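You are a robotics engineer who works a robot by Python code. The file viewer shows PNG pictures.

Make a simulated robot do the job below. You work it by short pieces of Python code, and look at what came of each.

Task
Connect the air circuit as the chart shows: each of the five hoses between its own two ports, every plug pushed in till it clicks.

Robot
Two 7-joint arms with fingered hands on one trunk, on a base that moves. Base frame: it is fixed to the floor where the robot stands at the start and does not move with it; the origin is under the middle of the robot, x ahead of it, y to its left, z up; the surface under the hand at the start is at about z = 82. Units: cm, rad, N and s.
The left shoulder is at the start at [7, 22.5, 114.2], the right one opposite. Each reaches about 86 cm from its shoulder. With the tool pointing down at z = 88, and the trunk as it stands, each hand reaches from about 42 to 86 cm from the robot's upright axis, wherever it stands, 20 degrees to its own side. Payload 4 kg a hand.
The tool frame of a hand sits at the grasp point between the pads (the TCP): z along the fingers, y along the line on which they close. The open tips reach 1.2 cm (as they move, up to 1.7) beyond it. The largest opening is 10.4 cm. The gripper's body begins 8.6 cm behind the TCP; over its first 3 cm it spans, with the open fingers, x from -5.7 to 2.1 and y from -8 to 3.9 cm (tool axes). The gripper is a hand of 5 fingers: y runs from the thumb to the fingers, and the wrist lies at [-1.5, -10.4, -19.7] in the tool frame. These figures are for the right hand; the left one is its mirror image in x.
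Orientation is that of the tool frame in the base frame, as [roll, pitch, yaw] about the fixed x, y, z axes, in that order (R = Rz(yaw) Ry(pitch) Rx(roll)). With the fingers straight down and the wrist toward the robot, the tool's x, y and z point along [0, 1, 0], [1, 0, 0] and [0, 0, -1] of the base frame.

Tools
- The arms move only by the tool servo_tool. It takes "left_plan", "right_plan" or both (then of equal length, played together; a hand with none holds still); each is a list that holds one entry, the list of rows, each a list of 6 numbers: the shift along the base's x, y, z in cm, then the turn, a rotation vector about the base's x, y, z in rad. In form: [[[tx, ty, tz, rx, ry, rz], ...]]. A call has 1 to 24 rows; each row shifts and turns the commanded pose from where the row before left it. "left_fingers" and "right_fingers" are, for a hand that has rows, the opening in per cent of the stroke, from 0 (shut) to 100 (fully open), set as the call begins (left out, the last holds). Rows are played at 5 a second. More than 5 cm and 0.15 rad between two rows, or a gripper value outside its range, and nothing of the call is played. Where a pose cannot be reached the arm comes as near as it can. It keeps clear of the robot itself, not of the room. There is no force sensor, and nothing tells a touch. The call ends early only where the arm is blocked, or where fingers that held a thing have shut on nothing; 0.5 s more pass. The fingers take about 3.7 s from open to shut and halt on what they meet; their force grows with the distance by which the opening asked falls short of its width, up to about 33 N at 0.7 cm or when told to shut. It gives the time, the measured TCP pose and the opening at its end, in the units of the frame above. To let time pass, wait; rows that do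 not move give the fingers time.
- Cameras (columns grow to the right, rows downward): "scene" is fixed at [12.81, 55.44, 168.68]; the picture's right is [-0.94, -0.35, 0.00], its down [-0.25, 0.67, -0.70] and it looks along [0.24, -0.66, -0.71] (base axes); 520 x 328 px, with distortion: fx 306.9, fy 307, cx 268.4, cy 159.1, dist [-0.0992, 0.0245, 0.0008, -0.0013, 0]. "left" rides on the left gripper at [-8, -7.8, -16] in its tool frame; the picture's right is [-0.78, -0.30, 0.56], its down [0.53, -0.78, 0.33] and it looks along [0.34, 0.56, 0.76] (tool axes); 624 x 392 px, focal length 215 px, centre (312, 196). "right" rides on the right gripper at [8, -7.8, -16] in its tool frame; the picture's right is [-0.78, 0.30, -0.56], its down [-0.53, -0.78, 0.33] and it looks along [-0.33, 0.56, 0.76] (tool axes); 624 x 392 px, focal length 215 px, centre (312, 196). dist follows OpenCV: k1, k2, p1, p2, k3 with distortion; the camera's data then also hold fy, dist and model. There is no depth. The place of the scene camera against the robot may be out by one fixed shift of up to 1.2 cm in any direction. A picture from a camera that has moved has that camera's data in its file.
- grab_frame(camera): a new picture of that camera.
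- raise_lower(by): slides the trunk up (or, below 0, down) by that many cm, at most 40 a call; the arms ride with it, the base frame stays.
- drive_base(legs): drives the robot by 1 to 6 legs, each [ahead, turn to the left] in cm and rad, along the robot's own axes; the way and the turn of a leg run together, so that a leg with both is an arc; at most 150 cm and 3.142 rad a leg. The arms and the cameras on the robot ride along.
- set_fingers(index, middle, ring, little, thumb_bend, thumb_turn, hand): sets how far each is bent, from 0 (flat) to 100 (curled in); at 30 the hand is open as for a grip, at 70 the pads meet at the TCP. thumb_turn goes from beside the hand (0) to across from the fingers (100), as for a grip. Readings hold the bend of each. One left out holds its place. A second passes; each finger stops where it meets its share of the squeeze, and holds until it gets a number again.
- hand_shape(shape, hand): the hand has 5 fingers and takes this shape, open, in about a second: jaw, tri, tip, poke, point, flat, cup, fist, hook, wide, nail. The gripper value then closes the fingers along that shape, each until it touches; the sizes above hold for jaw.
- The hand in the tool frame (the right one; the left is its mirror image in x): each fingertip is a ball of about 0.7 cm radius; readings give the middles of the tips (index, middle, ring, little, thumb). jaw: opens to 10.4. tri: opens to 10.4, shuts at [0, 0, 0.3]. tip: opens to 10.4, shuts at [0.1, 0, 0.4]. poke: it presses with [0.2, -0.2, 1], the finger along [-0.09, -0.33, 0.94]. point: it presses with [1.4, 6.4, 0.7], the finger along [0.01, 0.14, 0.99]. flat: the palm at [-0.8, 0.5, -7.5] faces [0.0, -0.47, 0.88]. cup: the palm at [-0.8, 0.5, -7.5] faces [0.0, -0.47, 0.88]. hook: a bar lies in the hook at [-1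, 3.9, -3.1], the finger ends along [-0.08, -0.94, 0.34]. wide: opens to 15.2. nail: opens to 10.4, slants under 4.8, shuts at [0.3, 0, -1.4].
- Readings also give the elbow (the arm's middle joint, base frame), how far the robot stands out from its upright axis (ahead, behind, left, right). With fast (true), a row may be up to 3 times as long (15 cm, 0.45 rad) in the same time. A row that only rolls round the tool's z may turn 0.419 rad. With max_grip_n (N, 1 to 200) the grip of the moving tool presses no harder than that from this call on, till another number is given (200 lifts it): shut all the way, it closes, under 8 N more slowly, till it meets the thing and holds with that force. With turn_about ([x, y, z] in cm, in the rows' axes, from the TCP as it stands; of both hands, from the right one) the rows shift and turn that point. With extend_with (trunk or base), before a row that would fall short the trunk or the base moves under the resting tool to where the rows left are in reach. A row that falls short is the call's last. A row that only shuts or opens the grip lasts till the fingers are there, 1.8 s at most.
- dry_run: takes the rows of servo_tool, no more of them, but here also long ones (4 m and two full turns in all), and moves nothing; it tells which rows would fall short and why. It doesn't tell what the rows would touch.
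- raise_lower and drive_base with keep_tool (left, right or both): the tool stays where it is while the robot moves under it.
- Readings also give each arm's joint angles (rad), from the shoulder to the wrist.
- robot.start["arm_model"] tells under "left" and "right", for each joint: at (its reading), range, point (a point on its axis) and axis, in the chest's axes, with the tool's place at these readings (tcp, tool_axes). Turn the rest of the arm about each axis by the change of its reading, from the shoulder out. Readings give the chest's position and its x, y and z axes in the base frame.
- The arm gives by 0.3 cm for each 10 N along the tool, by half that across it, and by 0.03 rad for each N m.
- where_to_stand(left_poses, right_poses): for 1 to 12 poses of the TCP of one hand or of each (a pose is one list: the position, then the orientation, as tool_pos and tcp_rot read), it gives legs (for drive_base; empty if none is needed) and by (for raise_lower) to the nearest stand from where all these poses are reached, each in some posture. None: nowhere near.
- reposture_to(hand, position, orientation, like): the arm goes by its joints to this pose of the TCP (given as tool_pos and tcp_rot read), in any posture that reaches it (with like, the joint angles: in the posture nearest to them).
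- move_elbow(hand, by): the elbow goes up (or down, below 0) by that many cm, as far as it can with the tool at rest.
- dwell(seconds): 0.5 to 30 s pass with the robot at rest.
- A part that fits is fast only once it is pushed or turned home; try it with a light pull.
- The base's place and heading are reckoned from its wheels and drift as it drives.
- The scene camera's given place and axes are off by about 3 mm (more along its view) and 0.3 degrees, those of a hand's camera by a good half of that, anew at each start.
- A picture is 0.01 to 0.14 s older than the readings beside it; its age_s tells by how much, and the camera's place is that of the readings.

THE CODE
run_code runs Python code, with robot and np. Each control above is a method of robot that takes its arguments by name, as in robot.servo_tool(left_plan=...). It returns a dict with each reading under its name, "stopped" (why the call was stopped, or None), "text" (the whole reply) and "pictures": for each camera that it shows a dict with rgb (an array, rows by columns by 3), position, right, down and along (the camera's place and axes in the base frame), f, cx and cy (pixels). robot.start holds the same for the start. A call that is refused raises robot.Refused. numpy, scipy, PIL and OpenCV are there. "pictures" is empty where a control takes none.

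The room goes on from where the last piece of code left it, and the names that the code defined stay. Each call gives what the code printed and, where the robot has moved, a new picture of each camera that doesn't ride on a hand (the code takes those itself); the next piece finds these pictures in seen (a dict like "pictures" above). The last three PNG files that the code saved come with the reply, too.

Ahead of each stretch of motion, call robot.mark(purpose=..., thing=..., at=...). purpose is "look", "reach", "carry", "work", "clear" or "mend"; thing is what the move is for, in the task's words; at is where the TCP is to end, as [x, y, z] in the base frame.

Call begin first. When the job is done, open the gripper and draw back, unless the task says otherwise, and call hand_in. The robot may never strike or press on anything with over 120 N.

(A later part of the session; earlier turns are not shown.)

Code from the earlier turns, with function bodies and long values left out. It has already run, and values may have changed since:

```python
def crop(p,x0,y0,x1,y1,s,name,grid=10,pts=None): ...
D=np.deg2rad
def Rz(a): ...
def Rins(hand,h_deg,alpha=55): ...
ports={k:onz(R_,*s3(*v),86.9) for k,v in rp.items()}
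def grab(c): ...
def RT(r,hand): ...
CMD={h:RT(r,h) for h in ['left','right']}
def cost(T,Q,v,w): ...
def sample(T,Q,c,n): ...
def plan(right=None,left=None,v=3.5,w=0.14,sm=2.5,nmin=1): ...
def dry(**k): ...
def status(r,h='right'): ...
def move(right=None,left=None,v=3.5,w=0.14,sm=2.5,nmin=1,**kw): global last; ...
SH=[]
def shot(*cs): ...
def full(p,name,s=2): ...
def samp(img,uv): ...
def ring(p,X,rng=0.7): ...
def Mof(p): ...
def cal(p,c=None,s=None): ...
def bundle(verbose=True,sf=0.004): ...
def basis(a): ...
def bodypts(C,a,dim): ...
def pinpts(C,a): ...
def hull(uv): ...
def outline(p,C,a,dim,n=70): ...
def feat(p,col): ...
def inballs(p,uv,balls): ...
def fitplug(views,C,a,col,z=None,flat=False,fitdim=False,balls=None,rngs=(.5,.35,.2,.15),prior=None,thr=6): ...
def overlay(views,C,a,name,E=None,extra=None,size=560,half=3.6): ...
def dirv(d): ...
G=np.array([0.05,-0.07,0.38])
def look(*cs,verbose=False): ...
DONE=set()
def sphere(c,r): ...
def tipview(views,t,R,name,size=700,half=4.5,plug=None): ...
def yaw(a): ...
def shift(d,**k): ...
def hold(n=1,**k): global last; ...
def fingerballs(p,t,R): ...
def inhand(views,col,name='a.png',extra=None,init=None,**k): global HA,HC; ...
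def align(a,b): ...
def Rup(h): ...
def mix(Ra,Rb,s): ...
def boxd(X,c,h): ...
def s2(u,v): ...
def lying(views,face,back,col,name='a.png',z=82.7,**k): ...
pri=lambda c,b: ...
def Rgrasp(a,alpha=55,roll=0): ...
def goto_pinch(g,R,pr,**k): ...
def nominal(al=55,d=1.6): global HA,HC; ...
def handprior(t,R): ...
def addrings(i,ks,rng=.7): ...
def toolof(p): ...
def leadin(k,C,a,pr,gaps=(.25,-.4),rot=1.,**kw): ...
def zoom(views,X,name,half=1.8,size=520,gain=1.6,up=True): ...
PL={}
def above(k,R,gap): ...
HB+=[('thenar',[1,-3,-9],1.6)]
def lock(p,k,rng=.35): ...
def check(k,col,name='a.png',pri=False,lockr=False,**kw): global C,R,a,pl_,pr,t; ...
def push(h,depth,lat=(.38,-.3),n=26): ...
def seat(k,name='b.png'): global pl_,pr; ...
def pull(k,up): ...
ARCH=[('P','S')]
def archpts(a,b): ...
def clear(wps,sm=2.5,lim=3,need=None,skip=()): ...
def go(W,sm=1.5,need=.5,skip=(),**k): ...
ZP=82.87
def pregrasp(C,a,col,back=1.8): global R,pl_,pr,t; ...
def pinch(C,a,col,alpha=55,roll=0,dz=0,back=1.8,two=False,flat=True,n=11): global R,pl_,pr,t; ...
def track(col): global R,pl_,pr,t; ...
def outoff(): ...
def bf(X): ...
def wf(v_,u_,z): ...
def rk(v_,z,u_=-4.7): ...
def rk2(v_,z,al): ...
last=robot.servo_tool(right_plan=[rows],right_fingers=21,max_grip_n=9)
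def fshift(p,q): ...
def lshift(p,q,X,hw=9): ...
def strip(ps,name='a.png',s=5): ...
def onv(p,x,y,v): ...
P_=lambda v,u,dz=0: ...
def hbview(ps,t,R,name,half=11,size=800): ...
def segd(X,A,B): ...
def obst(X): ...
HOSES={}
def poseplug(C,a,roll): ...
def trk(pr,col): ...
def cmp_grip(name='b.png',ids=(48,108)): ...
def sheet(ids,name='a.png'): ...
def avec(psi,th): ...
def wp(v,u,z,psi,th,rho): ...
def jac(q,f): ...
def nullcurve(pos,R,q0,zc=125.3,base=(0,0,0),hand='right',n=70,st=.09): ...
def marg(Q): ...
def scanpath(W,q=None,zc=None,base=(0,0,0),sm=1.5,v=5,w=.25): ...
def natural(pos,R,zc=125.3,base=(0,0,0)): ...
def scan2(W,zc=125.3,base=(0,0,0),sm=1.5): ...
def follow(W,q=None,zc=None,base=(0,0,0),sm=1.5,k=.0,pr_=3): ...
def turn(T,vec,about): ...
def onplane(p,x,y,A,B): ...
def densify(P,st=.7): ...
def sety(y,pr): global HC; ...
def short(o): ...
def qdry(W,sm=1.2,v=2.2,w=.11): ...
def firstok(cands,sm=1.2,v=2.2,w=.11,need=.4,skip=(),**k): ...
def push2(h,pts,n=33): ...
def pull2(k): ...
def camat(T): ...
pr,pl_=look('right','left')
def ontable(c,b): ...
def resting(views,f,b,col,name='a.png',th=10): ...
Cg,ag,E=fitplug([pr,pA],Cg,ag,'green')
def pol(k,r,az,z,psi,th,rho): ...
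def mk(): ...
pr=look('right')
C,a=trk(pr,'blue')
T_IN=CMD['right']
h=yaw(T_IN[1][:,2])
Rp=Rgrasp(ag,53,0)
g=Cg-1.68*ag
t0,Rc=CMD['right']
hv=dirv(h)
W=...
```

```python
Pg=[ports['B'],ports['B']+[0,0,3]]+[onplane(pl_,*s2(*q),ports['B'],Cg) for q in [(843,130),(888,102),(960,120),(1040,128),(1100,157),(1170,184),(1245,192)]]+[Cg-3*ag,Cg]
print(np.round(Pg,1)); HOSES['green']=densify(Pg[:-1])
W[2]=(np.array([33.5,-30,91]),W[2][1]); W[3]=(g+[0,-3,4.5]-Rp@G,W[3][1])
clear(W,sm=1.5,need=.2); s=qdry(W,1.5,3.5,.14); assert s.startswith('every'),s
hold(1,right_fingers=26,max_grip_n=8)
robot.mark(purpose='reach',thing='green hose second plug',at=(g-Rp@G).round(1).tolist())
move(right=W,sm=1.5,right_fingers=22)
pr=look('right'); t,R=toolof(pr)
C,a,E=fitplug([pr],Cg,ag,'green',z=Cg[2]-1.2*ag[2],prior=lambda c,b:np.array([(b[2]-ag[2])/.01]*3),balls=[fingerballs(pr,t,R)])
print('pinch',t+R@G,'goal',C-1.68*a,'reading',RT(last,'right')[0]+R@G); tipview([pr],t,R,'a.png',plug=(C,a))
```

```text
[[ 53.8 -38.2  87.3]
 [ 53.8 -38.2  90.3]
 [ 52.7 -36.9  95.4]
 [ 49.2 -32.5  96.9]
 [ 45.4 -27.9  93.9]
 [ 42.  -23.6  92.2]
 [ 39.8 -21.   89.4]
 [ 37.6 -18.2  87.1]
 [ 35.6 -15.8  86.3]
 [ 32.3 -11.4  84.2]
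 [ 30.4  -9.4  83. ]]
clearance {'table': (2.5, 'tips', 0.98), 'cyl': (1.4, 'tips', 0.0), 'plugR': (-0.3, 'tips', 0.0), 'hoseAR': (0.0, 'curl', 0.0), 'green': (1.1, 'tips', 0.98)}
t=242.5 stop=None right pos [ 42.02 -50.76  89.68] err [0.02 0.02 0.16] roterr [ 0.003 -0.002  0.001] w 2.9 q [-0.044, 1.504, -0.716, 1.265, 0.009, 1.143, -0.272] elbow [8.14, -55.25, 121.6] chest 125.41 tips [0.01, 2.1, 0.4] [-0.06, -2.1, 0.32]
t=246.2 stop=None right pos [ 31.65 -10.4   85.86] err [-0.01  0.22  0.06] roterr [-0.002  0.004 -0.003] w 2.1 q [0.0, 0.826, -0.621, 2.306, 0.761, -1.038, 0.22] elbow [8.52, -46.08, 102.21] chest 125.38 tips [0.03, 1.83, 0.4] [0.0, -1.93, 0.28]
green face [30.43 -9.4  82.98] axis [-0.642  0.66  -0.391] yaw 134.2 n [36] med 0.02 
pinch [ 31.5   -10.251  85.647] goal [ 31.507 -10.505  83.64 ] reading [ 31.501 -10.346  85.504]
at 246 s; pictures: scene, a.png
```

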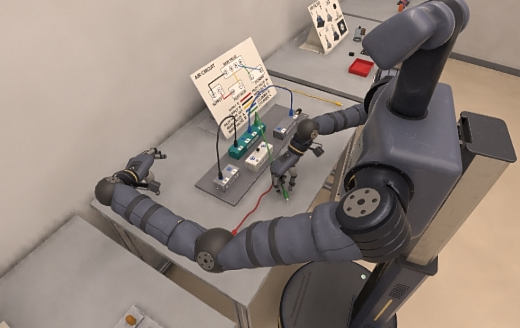

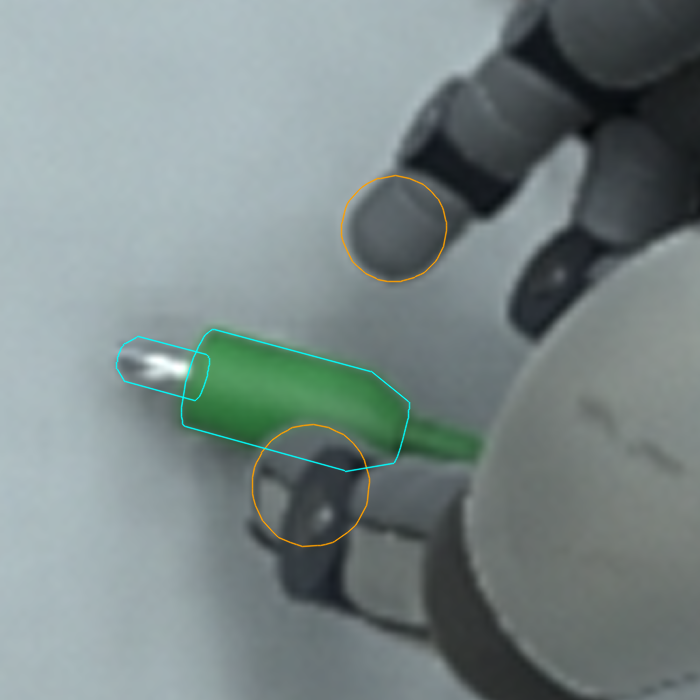

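```python
g=C-1.68*a-.08*R[:,1]; d=g-(t+R@G); d[2]=-2.26
shift(d,v=.75)
hold(1,right_fingers=0,max_grip_n=7)
pr=look('right'); t,R=toolof(pr); print('reading',(RT(last,'right')[0]+R@G).round(2))
nominal(53,1.68); C,a=trk(pr,'green'); HC=R.T@(C-t); HA=R.T@a; sheet([205,len(SH)-1,183,48])
def ymid():
    ft=last['right_fingertips']; return (ft[0][1]+ft[4][1])/2+.045
sety(ymid(),pr)
```

```text
t=247.6 stop=None right pos [ 31.71 -10.78  83.69] err [0.1  0.15 0.15] roterr [-0.003  0.002 -0.004] w 2.1 q [-0.028, 0.824, -0.635, 2.253, 0.749, -0.972, 0.178] elbow [7.99, -45.83, 101.95] chest 125.38 tips [0.03, 1.83, 0.4] [0.0, -1.93, 0.28]
t=248.9 stop=None right pos [ 31.72 -10.78  83.67] err [0.11 0.15 0.13] roterr [-0.003  0.002 -0.004] w 0.95 q [-0.028, 0.824, -0.637, 2.251, 0.749, -0.974, 0.178] elbow [7.85, -45.81, 102.39] chest 125.38 tips [0.1, 1.15, 0.46] [0.06, -1.45, 0.3]
reading [ 31.57 -10.73  83.31]
green face [30.39 -9.55 82.66] axis [-0.692  0.607 -0.389] yaw 138.7 n [23] med 0.06 
image: face [287.1  232.45] was [288.23 231.98] mid [302.75 235.46] was [303.5 236.2]
e -0.2
at 249 s; pictures: scene, a.png
```

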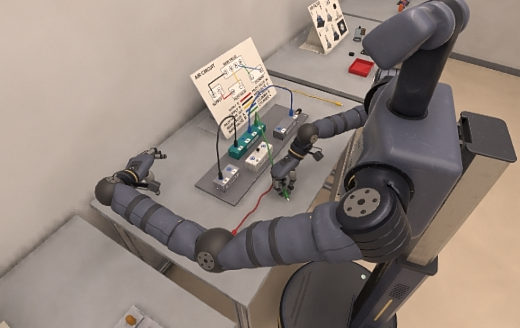

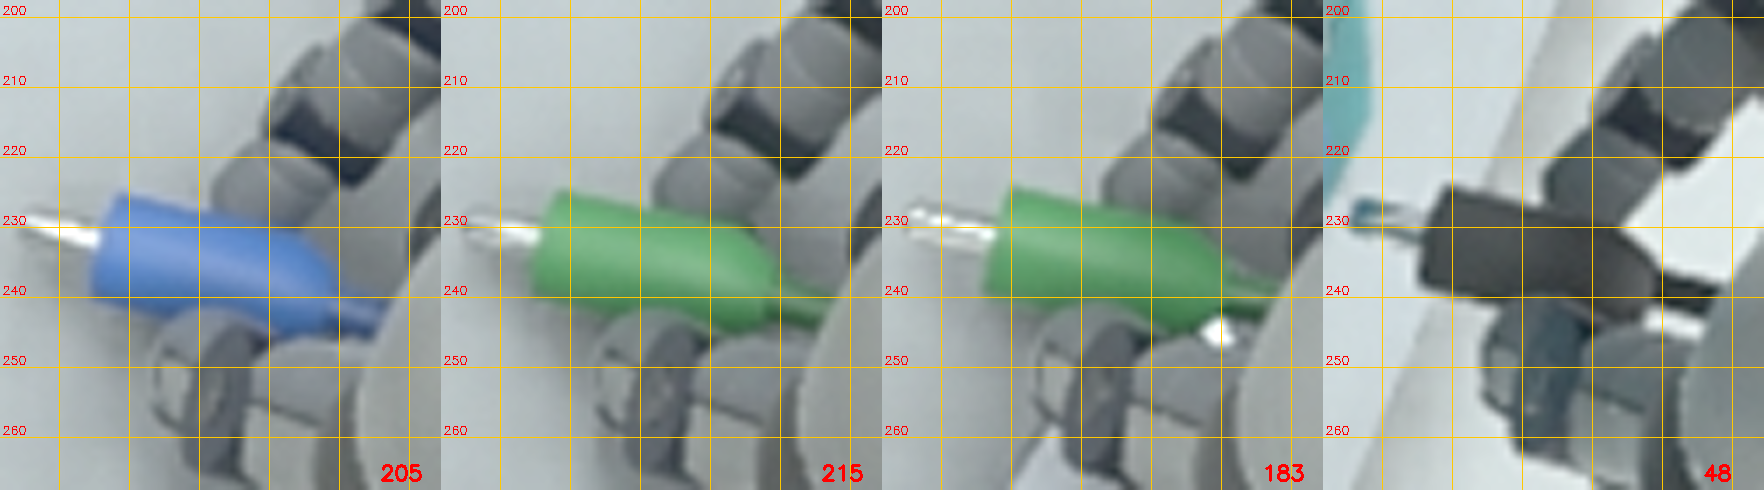

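```python
sety(-.05,pr); HOSES.pop('green')
cands=[[pol('B',31.5,131,86.5,136,31,8),pol('B',25,143,90.5,140,58,r1),pol('B',17,165,92,160,84,r2),pol('B',11.5,184,92,180,90,5),wp(0,0,91.,180,90,0)] for r1,r2 in ((40,35),(55,45))]
robot.mark(purpose='carry',thing='green hose second plug',at=(ports['L']+[0,0,4]).round(1).tolist())
if firstok(cands,sm=1.5,v=2.2,w=.11,right_fingers=0,max_grip_n=14):
    check('L','green',lockr=True); sheet([215,len(SH)-2],'c.png')
```

```text
e -0.07
clearance {'table': (0.2, 'tips', 0.0)}
every row is in reach
t=253.7 stop=None right pos [ 43.79 -39.46  91.62] err [-0.14  0.09  0.09] roterr [0.003 0.004 0.001] w 0.79 q [0.468, 1.634, -1.257, 1.843, 0.332, 0.513, -0.316] elbow [7.3, -55.25, 125.76] chest 125.43 tips [0.1, 1.15, 0.46] [-0.13, -1.31, 0.34]
left 217 rings ['Q', 'IN'] raw [ 0.12 -0.99] rms 0.08
lock right L score 27 shift [ 0.07 -0.09  0.07]
green face [ 44.14 -39.46  89.76] axis [-0.018 -0.008 -1.   ] yaw -157.2 n [22, 18] med 0.08 
in tool: face [ 1.42 -0.23  1.37] axis [ 0.804 -0.09   0.588] alpha 53.8 pinch behind face 1.7 off [-0.01  0.01  0.01] | tip [ 44.11 -39.47  88.56]
>> tip-port [-0.02  0.09  1.23] face gap 2.43 tilt [-1.  -0.4] tool-cmd [-0.02  0.16  0.2 ]
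at 254 s; pictures: scene, a.png, b.png, c.png
```

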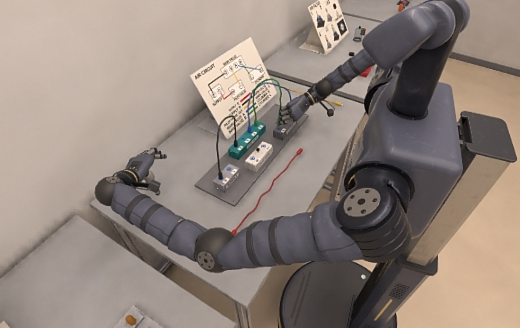

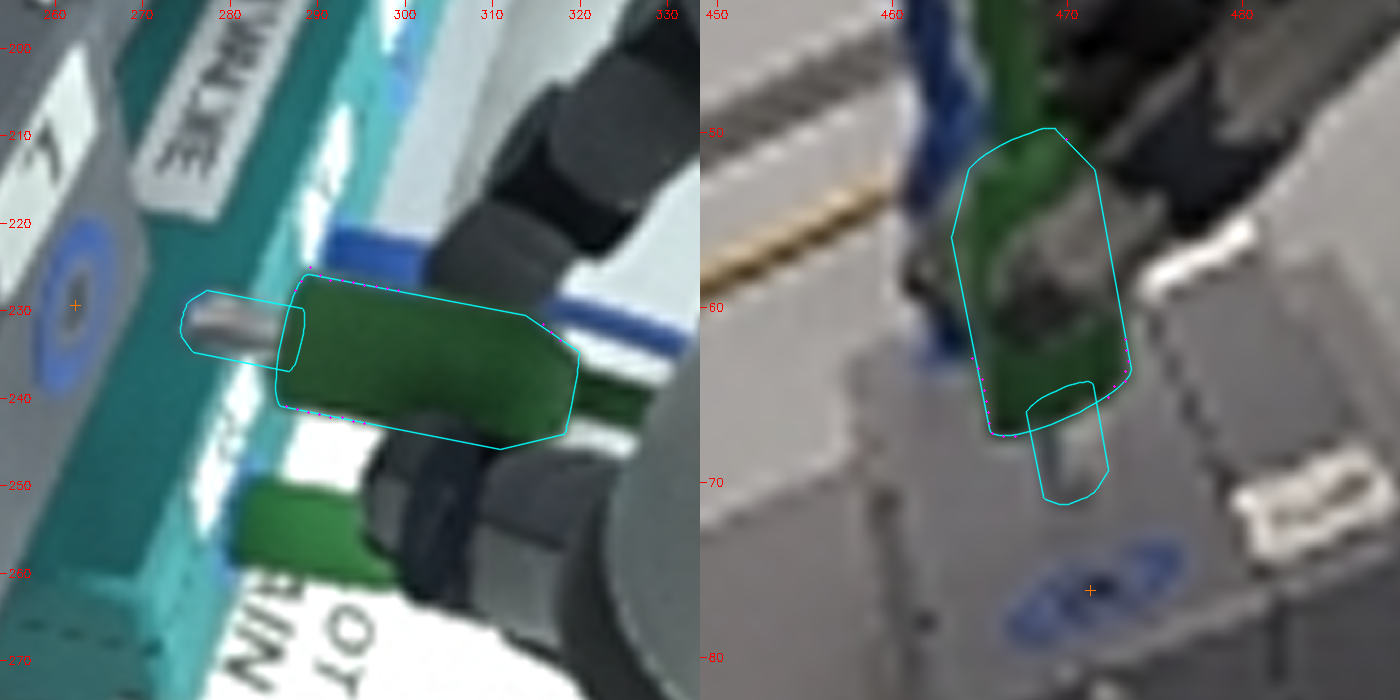

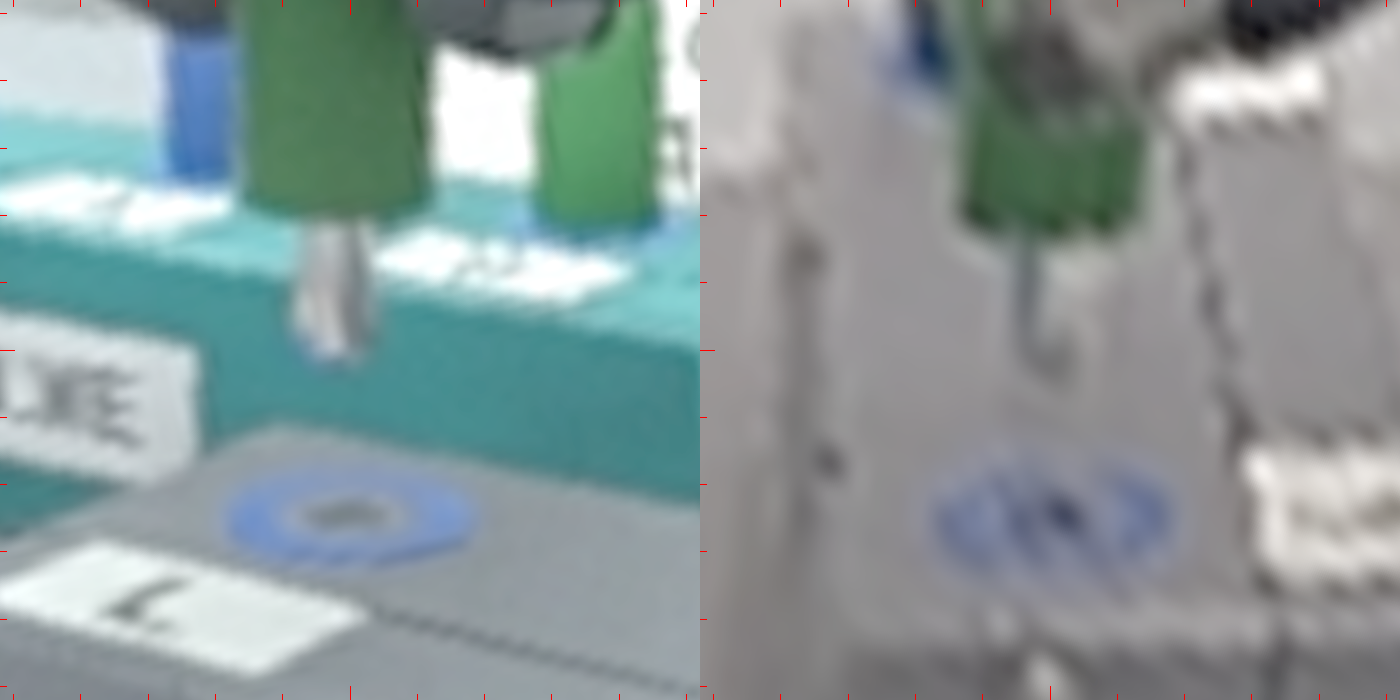

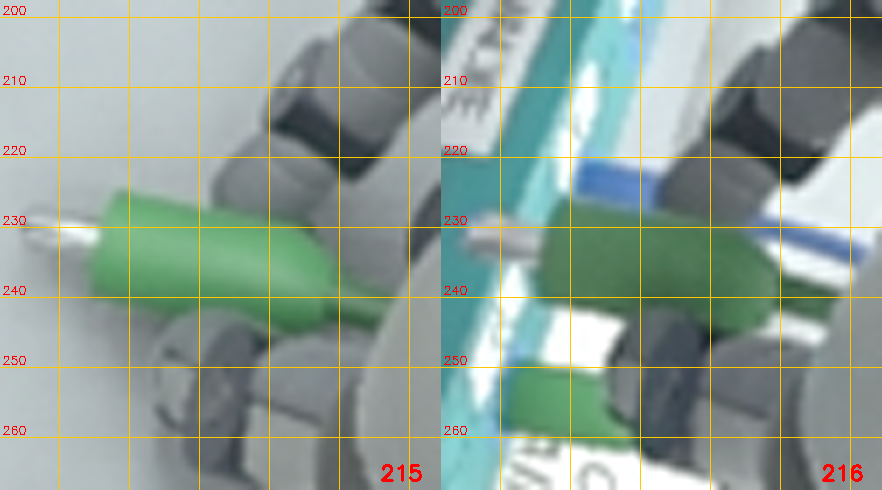

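```python
robot.mark(purpose='work',thing='green hose plug into cylinder L',at=(ports['L']+[0,0,1.7]).round(1).tolist())
t0,Rc=CMD['right']; h=yaw(Rc[:,2]); tr0=RT(last,'right')[0]
move(right=[(t0+[0,-.08,-1.0],Rc),(t0+[0,-.09,-1.6],Rc),(t0+[-.03,-.22,-2.15],Rc)],v=.4,sm=0)
pr=look('right'); tr=RT(last,'right')[0]; t,R=toolof(pr); C2,a2=trk(pr,'green'); gap=2.43-(tr0[2]-tr[2])+(C2-t-R@HC)[2]; print('gap',gap)
if gap<.66: push2(h,[(.05,-.8,-1.5)],n=32)
seat('L')
```

```text
t=255.9 stop=None right pos [ 43.91 -39.52  89.63] err [0.01 0.25 0.25] roterr [ 0.001  0.    -0.   ] w 0.78 q [0.454, 1.587, -1.272, 1.792, 0.353, 0.529, -0.363] elbow [7.94, -55.53, 124.41] chest 125.4 tips [0.1, 1.15, 0.46] [-0.24, -1.23, 0.28]
green face [ 44.23 -39.49  87.83] axis [-0.016 -0.01  -1.   ] yaw -148.2 n [22] med 0.06 
image: face [288.26 233.38] was [287.48 233.31] mid [304.05 236.37] was [303.25 236.36]
gap 0.5120787352975782
t=257.6 stop=None right pos [ 43.92 -40.1   88.83] err [-0.08  0.46  0.95] roterr [ 0.009 -0.009  0.006] w 0.6 q [0.442, 1.56, -1.278, 1.74, 0.361, 0.572, -0.384] elbow [8.33, -55.33, 123.72] chest 125.31 tips [0.04, 1.6, 0.57] [-0.4, -0.6, 0.07]
left 220 rings ['Q', 'IN'] raw [-0.36 -0.03] rms 0.14
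tool-cmd [-0.01  0.52  1.  ] pinch-port [ 0.13 -0.53  1.28]
at 258 s; pictures: scene, b.png
```

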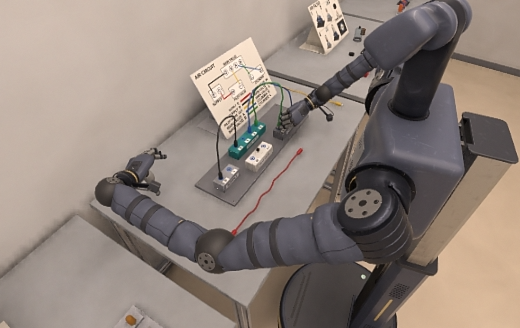

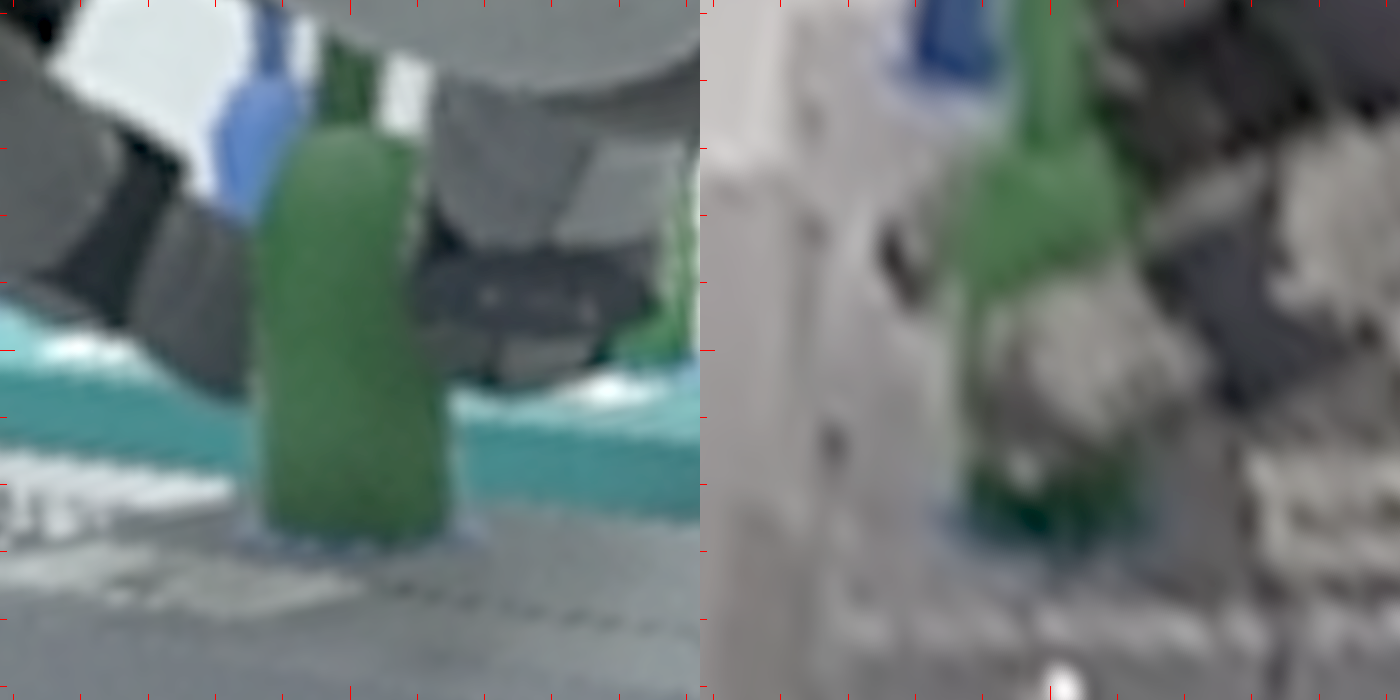

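```python
pull2('L'); DONE.add('L'); ARCH.append(('B','L'))
hold(1,right_fingers=26,max_grip_n=8)
from scipy.optimize import minimize
def dragsim(X0,path,ell=14.,mu=.8,step=1.5):
    n=len(X0)-1; ds=np.linalg.norm(np.diff(X0,axis=0),axis=1); th=np.unwrap(np.arctan2(*np.diff(X0,axis=0).T[::-1])); X=X0.copy()
    wt=np.r_[0,.3,np.ones(n-2),5]*ds.mean()*mu/ell**3; out=[]
    P=densify(path,step)
    for p in P[1:]:
        def f(th):
            T=np.c_[np.cos(th),np.sin(th)]*ds[:,None]; Y=p+np.r_[[[0,0]],np.cumsum(T,0)]; d=Y-X; r=np.sqrt((d*d).sum(1)+1e-3); k=np.diff(th)
            E=(k*k).sum()/2/ds.mean()+(wt*r).sum(); F=wt[:,None]*d/r[:,None]; S=np.cumsum(F[::-1],0)[::-1][1:]
            g=(S*np.c_[-T[:,1],T[:,0]]).sum(1); g[1:]+=k/ds.mean(); g[:-1]-=k/ds.mean(); return E*100,g*100
        th=minimize(f,th,jac=True,method='BFGS').x
        X=p+np.r_[[[0,0]],np.cumsum(np.c_[np.cos(th),np.sin(th)]*ds[:,None],0)]; out.append((X.copy(),np.degrees(th[0])+180-9.95))
    return out
X0=np.c_[np.linspace(-13,32,16),np.linspace(-36.5,-34,16)]
out=dragsim(X0,[(-13,-36.5),(-18,-35.5),(-21.5,-30),(-22.3,-20),(-21.5,-5),(-18,10),(-11,25),(-4,40)])
for X,y in out[::3]+out[-1:]: print(X[0].round(1),round(y),X[7].round(1),X[-1].round(1))
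```

```text
t=259.1 stop=None right pos [ 43.87 -39.67  89.43] err [-0.03  0.08 -0.1 ] roterr [-0.004  0.004 -0.001] w 0.51 q [0.447, 1.585, -1.267, 1.789, 0.349, 0.527, -0.361] elbow [8.41, -55.48, 124.33] chest 125.17 tips [0.04, 1.17, 0.55] [0.07, -1.38, 0.46]
left 222 rings ['Q', 'IN', 'OUT'] raw [ 0.28 -0.11] rms 0.18
tool-cmd [-0.02  0.18 -0.13] pinch-port [ 0.01 -0.07  1.8 ]
t=260.2 stop=None right pos [ 43.92 -39.66  89.64] err [0.02 0.09 0.11] roterr [-0.001  0.005  0.   ] w 2.74 q [0.447, 1.588, -1.267, 1.791, 0.351, 0.529, -0.361] elbow [8.11, -55.7, 124.41] chest 125.18 tips [-0.01, 2.08, 0.41] [0.01, -2.05, 0.28]
[-14.7 -36.7] 173 [  6.3 -35.4] [ 30.3 -34.1]
[-18.7 -34.9] 167 [  2.4 -35.3] [ 26.4 -34.3]
[-21.1 -31.1] 158 [ -0.4 -34.4] [ 23.7 -34.6]
[-22.2 -26.7] 149 [ -2.1 -32.9] [ 21.8 -34.8]
[-22.4 -22.2] 140 [ -3.3 -31. ] [ 20.3 -34.9]
[-22.2 -17.6] 134 [ -4.4 -28.6] [ 18.8 -35. ]
[-22.1 -13.1] 129 [ -5.4 -25.8] [ 16.8 -34.9]
[-21.8  -8.7] 124 [ -6.3 -22.8] [ 14.7 -34.4]
[-21.4  -4.2] 119 [ -7.2 -19.7] [ 12.4 -33.5]
[-20.7   0.3] 114 [ -8.  -16.4] [ 10.1 -32.3]
[-19.7   4.7] 109 [ -8.5 -13.1] [  7.8 -30.7]
[-18.4   9. ] 104 [-8.8 -9.7] [  5.7 -28.9]
[-16.8  13.2] 99 [-8.9 -6.3] [  3.7 -26.7]
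[-14.9  17.3] 94 [-8.8 -2.8] [  1.9 -24.3]
[-12.9  21.3] 90 [-8.4  0.8] [  0.3 -21.6]
[-10.8  25.3] 86 [-7.8  4.5] [ -1.2 -18.6]
[-8.8 29.3] 82 [-7.1  8.4] [ -2.4 -15.2]
[-6.8 33.4] 79 [-6.3 12.4] [ -3.3 -11.5]
[-5.  37.5] 77 [-5.5 16.5] [-4.  -7.5]
[-4.4 38.9] 77 [-5.2 17.9] [-4.2 -6.1]
at 260 s; pictures: scene, b.png
```

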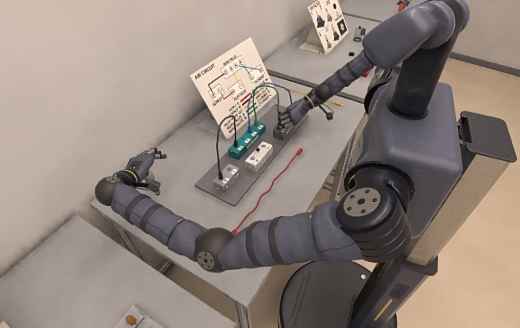

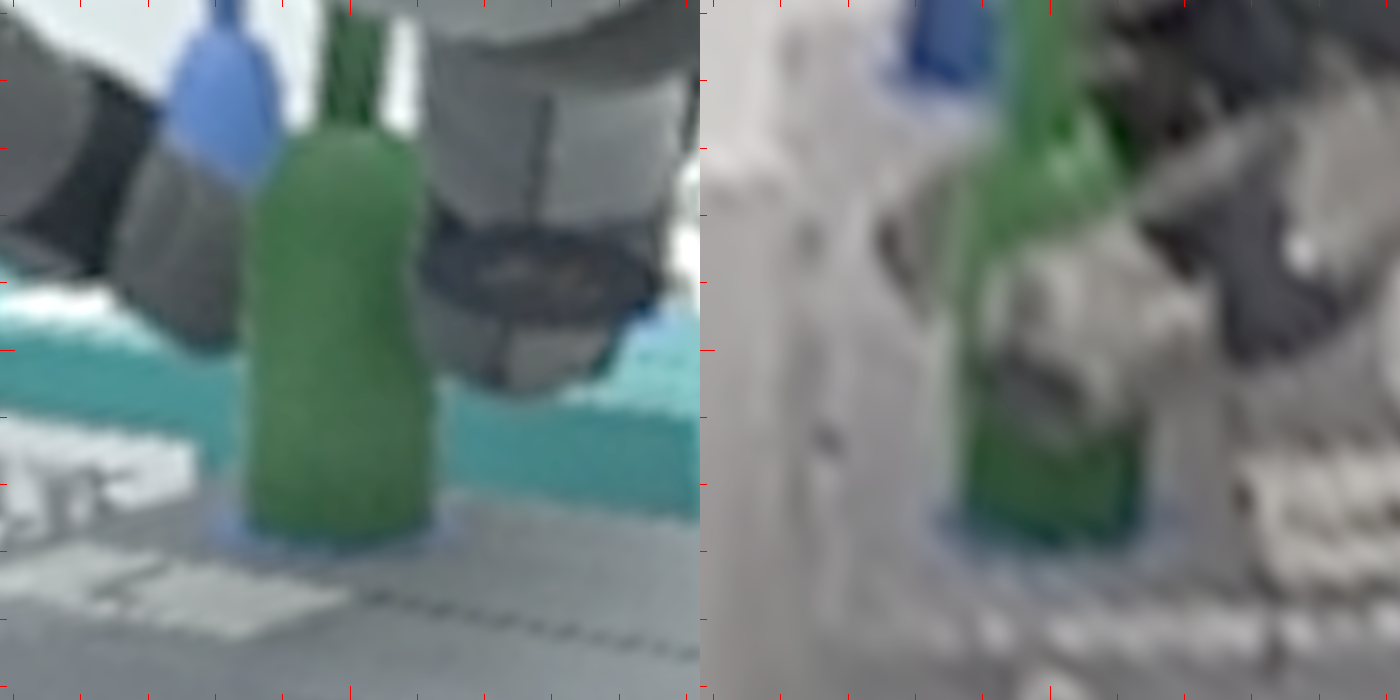

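```python
C,a=PL['yellowN']; t0,Rc=CMD['right']; g=C-1.5*a; hv=dirv(0)
cands=[]
for al in (100,108,116):
    Rp=Rgrasp(a,al,0)
    W=[(t0-2.2*hv+[0,0,1.2],Rc),(t0+[-8,-3,3.],mix(Rc,Rp,.15)),(g+[1,4,5]-Rp@G,mix(Rc,Rp,.9)),(g+[0,0,1.7]-Rp@G,Rp)]
    s=qdry(W+[(g-Rp@G,Rp)],1.5,3.5,.14); print(al,s)
    if s.startswith('every'): cands.append((al,W))
```

```text
100 right hand would fall short: row 14, 15 (row 14: the arm is stretched; short by 1.3 cm and 0.017 rad; the last pose is in reach with the trunk moved b
108 right hand would fall short: row 15 (row 15: the arm is stretched; short by 1.2 cm and 0.0 rad; the last pose is in reach with the trunk moved by -5.0
116 every row is in reach
at 260 s; pictures: scene
```

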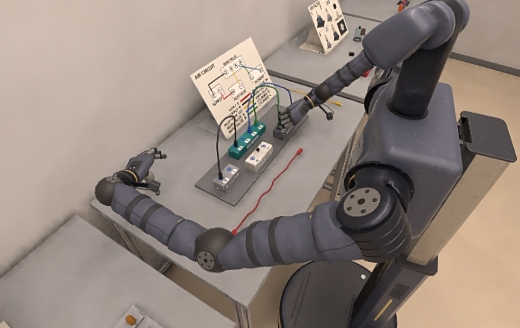

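```python
al=118; Rp=Rgrasp(a,al,-2)
W0=[(t0-2.2*hv+[0,0,1.2],Rc),(t0+[-8,-3,3.],mix(Rc,Rp,.15)),(g+[1,4,5]-Rp@G,mix(Rc,Rp,.9)),(g+[0,0,1.7]-Rp@G,Rp)]
nominal(al,1.5)
for vm in (-22,-19,-16):
    WD=[(g-Rp@G,Rp),wp(-19,-34,84.2,163,0,0),wp(-22.3,-20,84.2,134,0,0),wp(min(vm,-19),-3,84.2,113,0,0),wp(vm,20,84.4,98,0,0),wp(-10,33,84.6,82,0,5),wp(-4,40,84.5,72,0,12)]
    print(vm,qdry(W0+WD,1.5,3.5,.14))
```

```text
-22 right hand would fall short: row 16, 17, 18, 19 (row 16: joint 4 at its end (1 is at the shoulder); short by 2.3 cm and 0.035 rad; another posture of 
-19 right hand would fall short: row 17 (row 17: joint 4 at its end (1 is at the shoulder); short by 3.5 cm and 0.035 rad; another posture of the arm reac
-16 every row is in reach
at 260 s; pictures: scene
```

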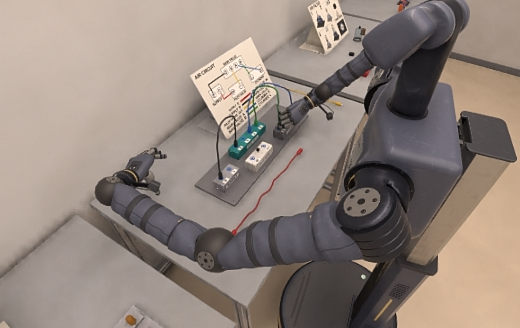

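```python
for hh in (-30,-22,-14,-6):
    for al_ in (55,50):
        Rx_=Rins('right',hh,al_); o={}
        for d in ([0,0,1.9],[0,-.6,1.1]):
            tt=ports['X']+Rz(D(hh))@np.array(d)-Rx_@G
            for n,c,r in HB:
                if n=='tips': continue
                for k,v in obst((tt+Rx_@np.array(c))[None]).items():
                    if v[0]-r<min(2.6,o.get(k,(9,))[0]): o[k]=(round(float(v[0]-r),1),n)
        print(hh,al_,o)
robot.mark(purpose='reach',thing='yellow hose plug',at=(g-Rp@G).round(1).tolist())
go(W0,sm=1.5,need=.5,right_fingers=21,max_grip_n=11)
pr,pl_=look('right','left'); t,R=toolof(pr); tr=RT(last,'right')[0]
C,a,E=fitplug([pr],C,a,'yellow',z=ZP,flat=True,balls=[fingerballs(pr,t,R)]); print('pinch',t+R@G,'goal',C-1.5*a,'reading',tr+R@G)
C2,a2,E=fitplug([pr,pl_],C,a,'yellow',flat=True,balls=[fingerballs(pr,t,R),[]])
tipview([pr,pl_],t,R,'a.png',plug=(C,a)); full(pr,'r.png')
```

```text
-30 55 {'hosePS': (0.4, 'index'), 'plugS': (0.3, 'index'), 'main': (1.7, 'index'), 'plugA': (2.5, 'thumb')}
-30 50 {'hosePS': (0.4, 'index'), 'plugS': (0.4, 'index'), 'main': (1.9, 'index'), 'plugA': (2.4, 'thumb')}
-22 55 {'hosePS': (1.0, 'index'), 'plugA': (2.0, 'thumb'), 'hoseAR': (2.3, 'thumb'), 'main': (1.7, 'index'), 'plugS': (0.8, 'index')}
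-22 50 {'hosePS': (0.9, 'index'), 'plugA': (1.9, 'thumb'), 'hoseAR': (2.1, 'thumb'), 'plugS': (0.8, 'index'), 'main': (1.9, 'index')}
-14 55 {'hoseBL': (2.1, 'wrist'), 'plugA': (1.4, 'thumb'), 'hoseAR': (1.7, 'thumb'), 'main': (1.7, 'index'), 'plugS': (1.3, 'index'), 'hosePS': (1.5, 'index')}
-14 50 {'hoseBL': (1.1, 'wrist'), 'plugA': (1.3, 'thumb'), 'hoseAR': (1.5, 'thumb'), 'plugS': (1.3, 'index'), 'hosePS': (1.4, 'index'), 'main': (1.9, 'index')}
-6 55 {'hoseBL': (-0.0, 'wrist'), 'plugA': (0.8, 'thumb'), 'hoseAR': (1.1, 'thumb'), 'main': (1.7, 'index'), 'plugS': (1.9, 'index'), 'hosePS': (2.1, 'index')}
-6 50 {'hoseBL': (-1.1, 'wrist'), 'plugA': (0.7, 'thumb'), 'hoseAR': (0.9, 'thumb'), 'plugS': (1.8, 'index'), 'hosePS': (2.0, 'index'), 'main': (1.9, 'index')}
clearance {'table': (1.6, 'tips', 0.98), 'cyl': (1.3, 'tips', 0.0), 'plugL': (-0.2, 'tips', 0.02), 'hoseBL': (-0.2, 'curl', 0.0)}
rows 14 every row is in reach
right fingertips at the last pose, as now bent (base frame): [[25.4, -71.0, 84.7], [23.4, -73.0, 89.7], [24.4, -73.5, 91.1], [25.1, -73.8, 92.1], [24.6, -75.2, 84.9]]
t=263.6 stop=None right pos [ 24.8  -73.    85.23] err [-0.03  0.09  0.3 ] roterr [ 0.002 -0.002 -0.001] w 1.92 q [0.211, 1.422, -1.326, 0.476, 0.091, 1.484, 0.065] elbow [9.08, -54.89, 118.86] chest 125.37 tips [-0.02, 1.75, 0.36] [0.01, -1.89, 0.35]
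left 224 rings ['Q', 'IN'] raw [ 0.3  -0.08] rms 0.15
yellow face [ 23.3  -72.97  82.87] axis [-0.983  0.183 -0.002] yaw 169.5 n [50] med 0.2 
pinch [ 24.908 -73.002  84.943] goal [ 24.77  -73.245  82.871] reading [ 24.918 -73.104  84.873]
yellow face [ 23.35 -72.96  82.84] axis [-0.983  0.184 -0.002] yaw 169.4 n [50, 56] med 0.2
at 264 s; pictures: scene, a.png, r.png
```

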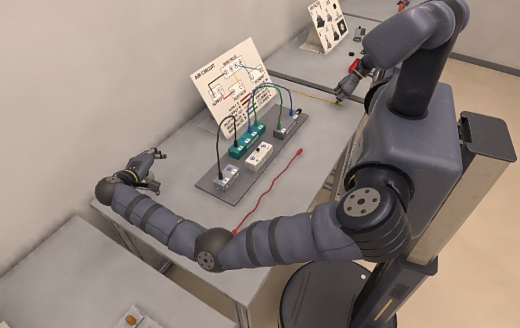

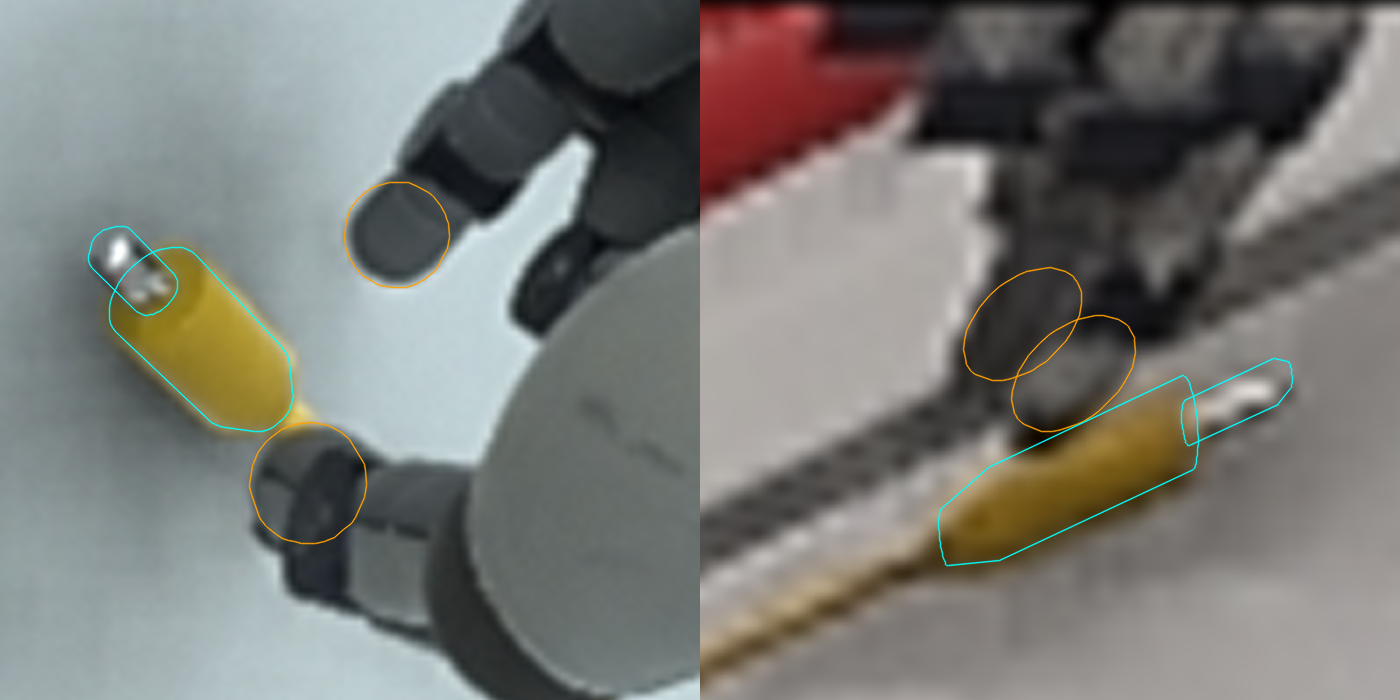

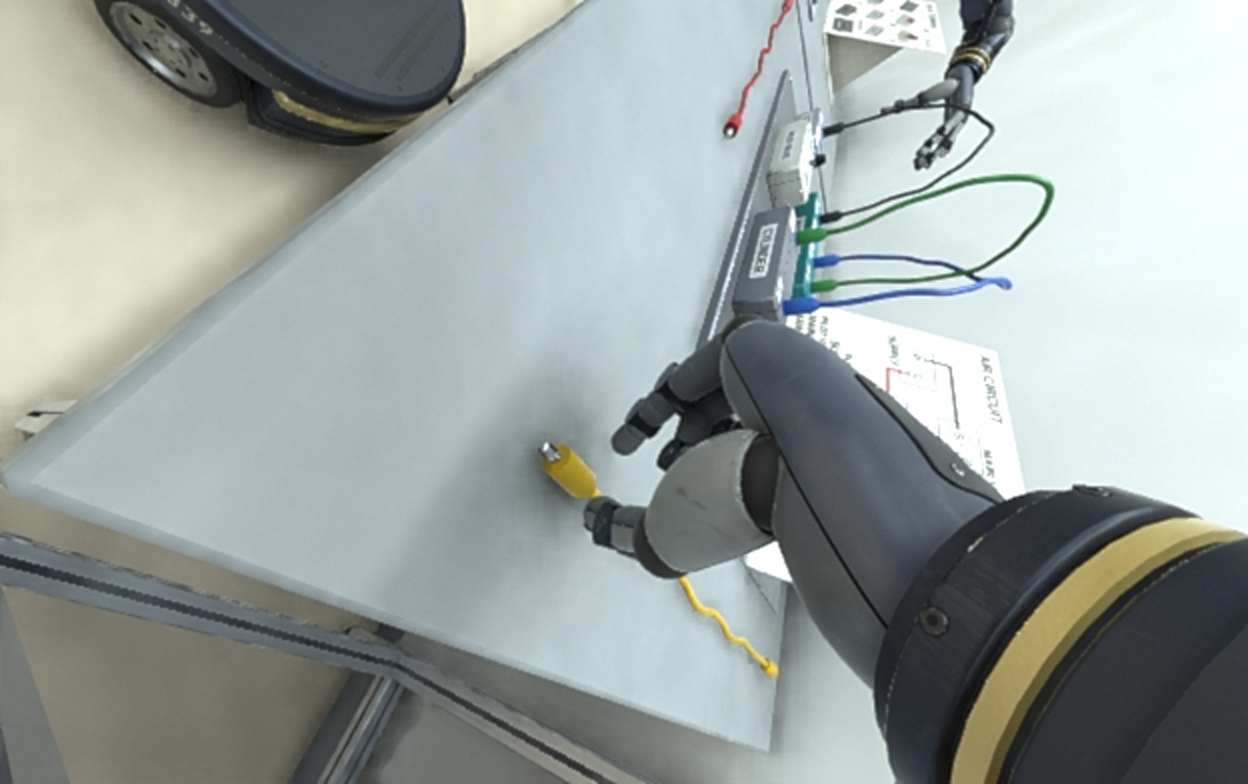

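```python
pY=pr; t0,Rc=CMD['right']
W=[(t0+[-.1,-.27,-.7],Rc),(t0+[-.1,-.27,-1.8],Rc)]; s=qdry(W,0,.7,.1); assert s.startswith('every'),s
move(right=W,v=.7,sm=0); tr,R=RT(last,'right'); print('reading',(tr+R@G).round(2))
if (tr+R@G)[2]<83.17:
    hold(1,right_fingers=0,max_grip_n=11)
pr,pl_,ps=look('right','left','scene'); t,R=toolof(pr)
nominal(118,1.5); C,a,t,R=inhand([pr,pl_],'yellow','b.png',flat=True); print('e',outoff()); tipview([pr,pl_],t,R,'a.png'); crop(ps,200,60,330,170,8,'s.png')
```

```text
t=264.6 stop=None right pos [ 24.92 -73.38  83.35] err [ 0.19 -0.02  0.22] roterr [ 0.001 -0.001 -0.001] w 1.92 q [0.267, 1.281, -1.328, 0.232, 0.035, 1.587, 0.066] elbow [10.25, -53.66, 114.42] chest 125.37 tips [-0.02, 1.75, 0.36] [0.01, -1.89, 0.35]
reading [ 25.04 -73.48  82.99]
t=265.9 stop=None right pos [ 24.92 -73.38  83.39] err [ 0.19 -0.02  0.26] roterr [ 0.001 -0.002 -0.003] w 0.72 q [0.267, 1.283, -1.328, 0.234, 0.037, 1.587, 0.066] elbow [10.25, -53.66, 114.42] chest 125.37 tips [0.2, 0.98, 0.37] [-0.04, -1.38, 0.32]
left 226 rings ['Q', 'IN', 'OUT'] raw [ 0.5 -0.3] rms 0.12
yellow face [ 23.14 -73.24  82.85] axis [-0.996  0.085 -0.002] yaw 175.1 n [24, 14] med 0.13 
in tool: face [ 1.69 -0.33 -0.25] axis [ 0.881 -0.096 -0.464] alpha 117.8 pinch behind face 1.77 off [-0.09  0.09 -0.19] | tip [ 21.94 -73.13  82.85]
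e 0.20876036288959052
at 266 s; pictures: scene, b.png, a.png, s.png
```

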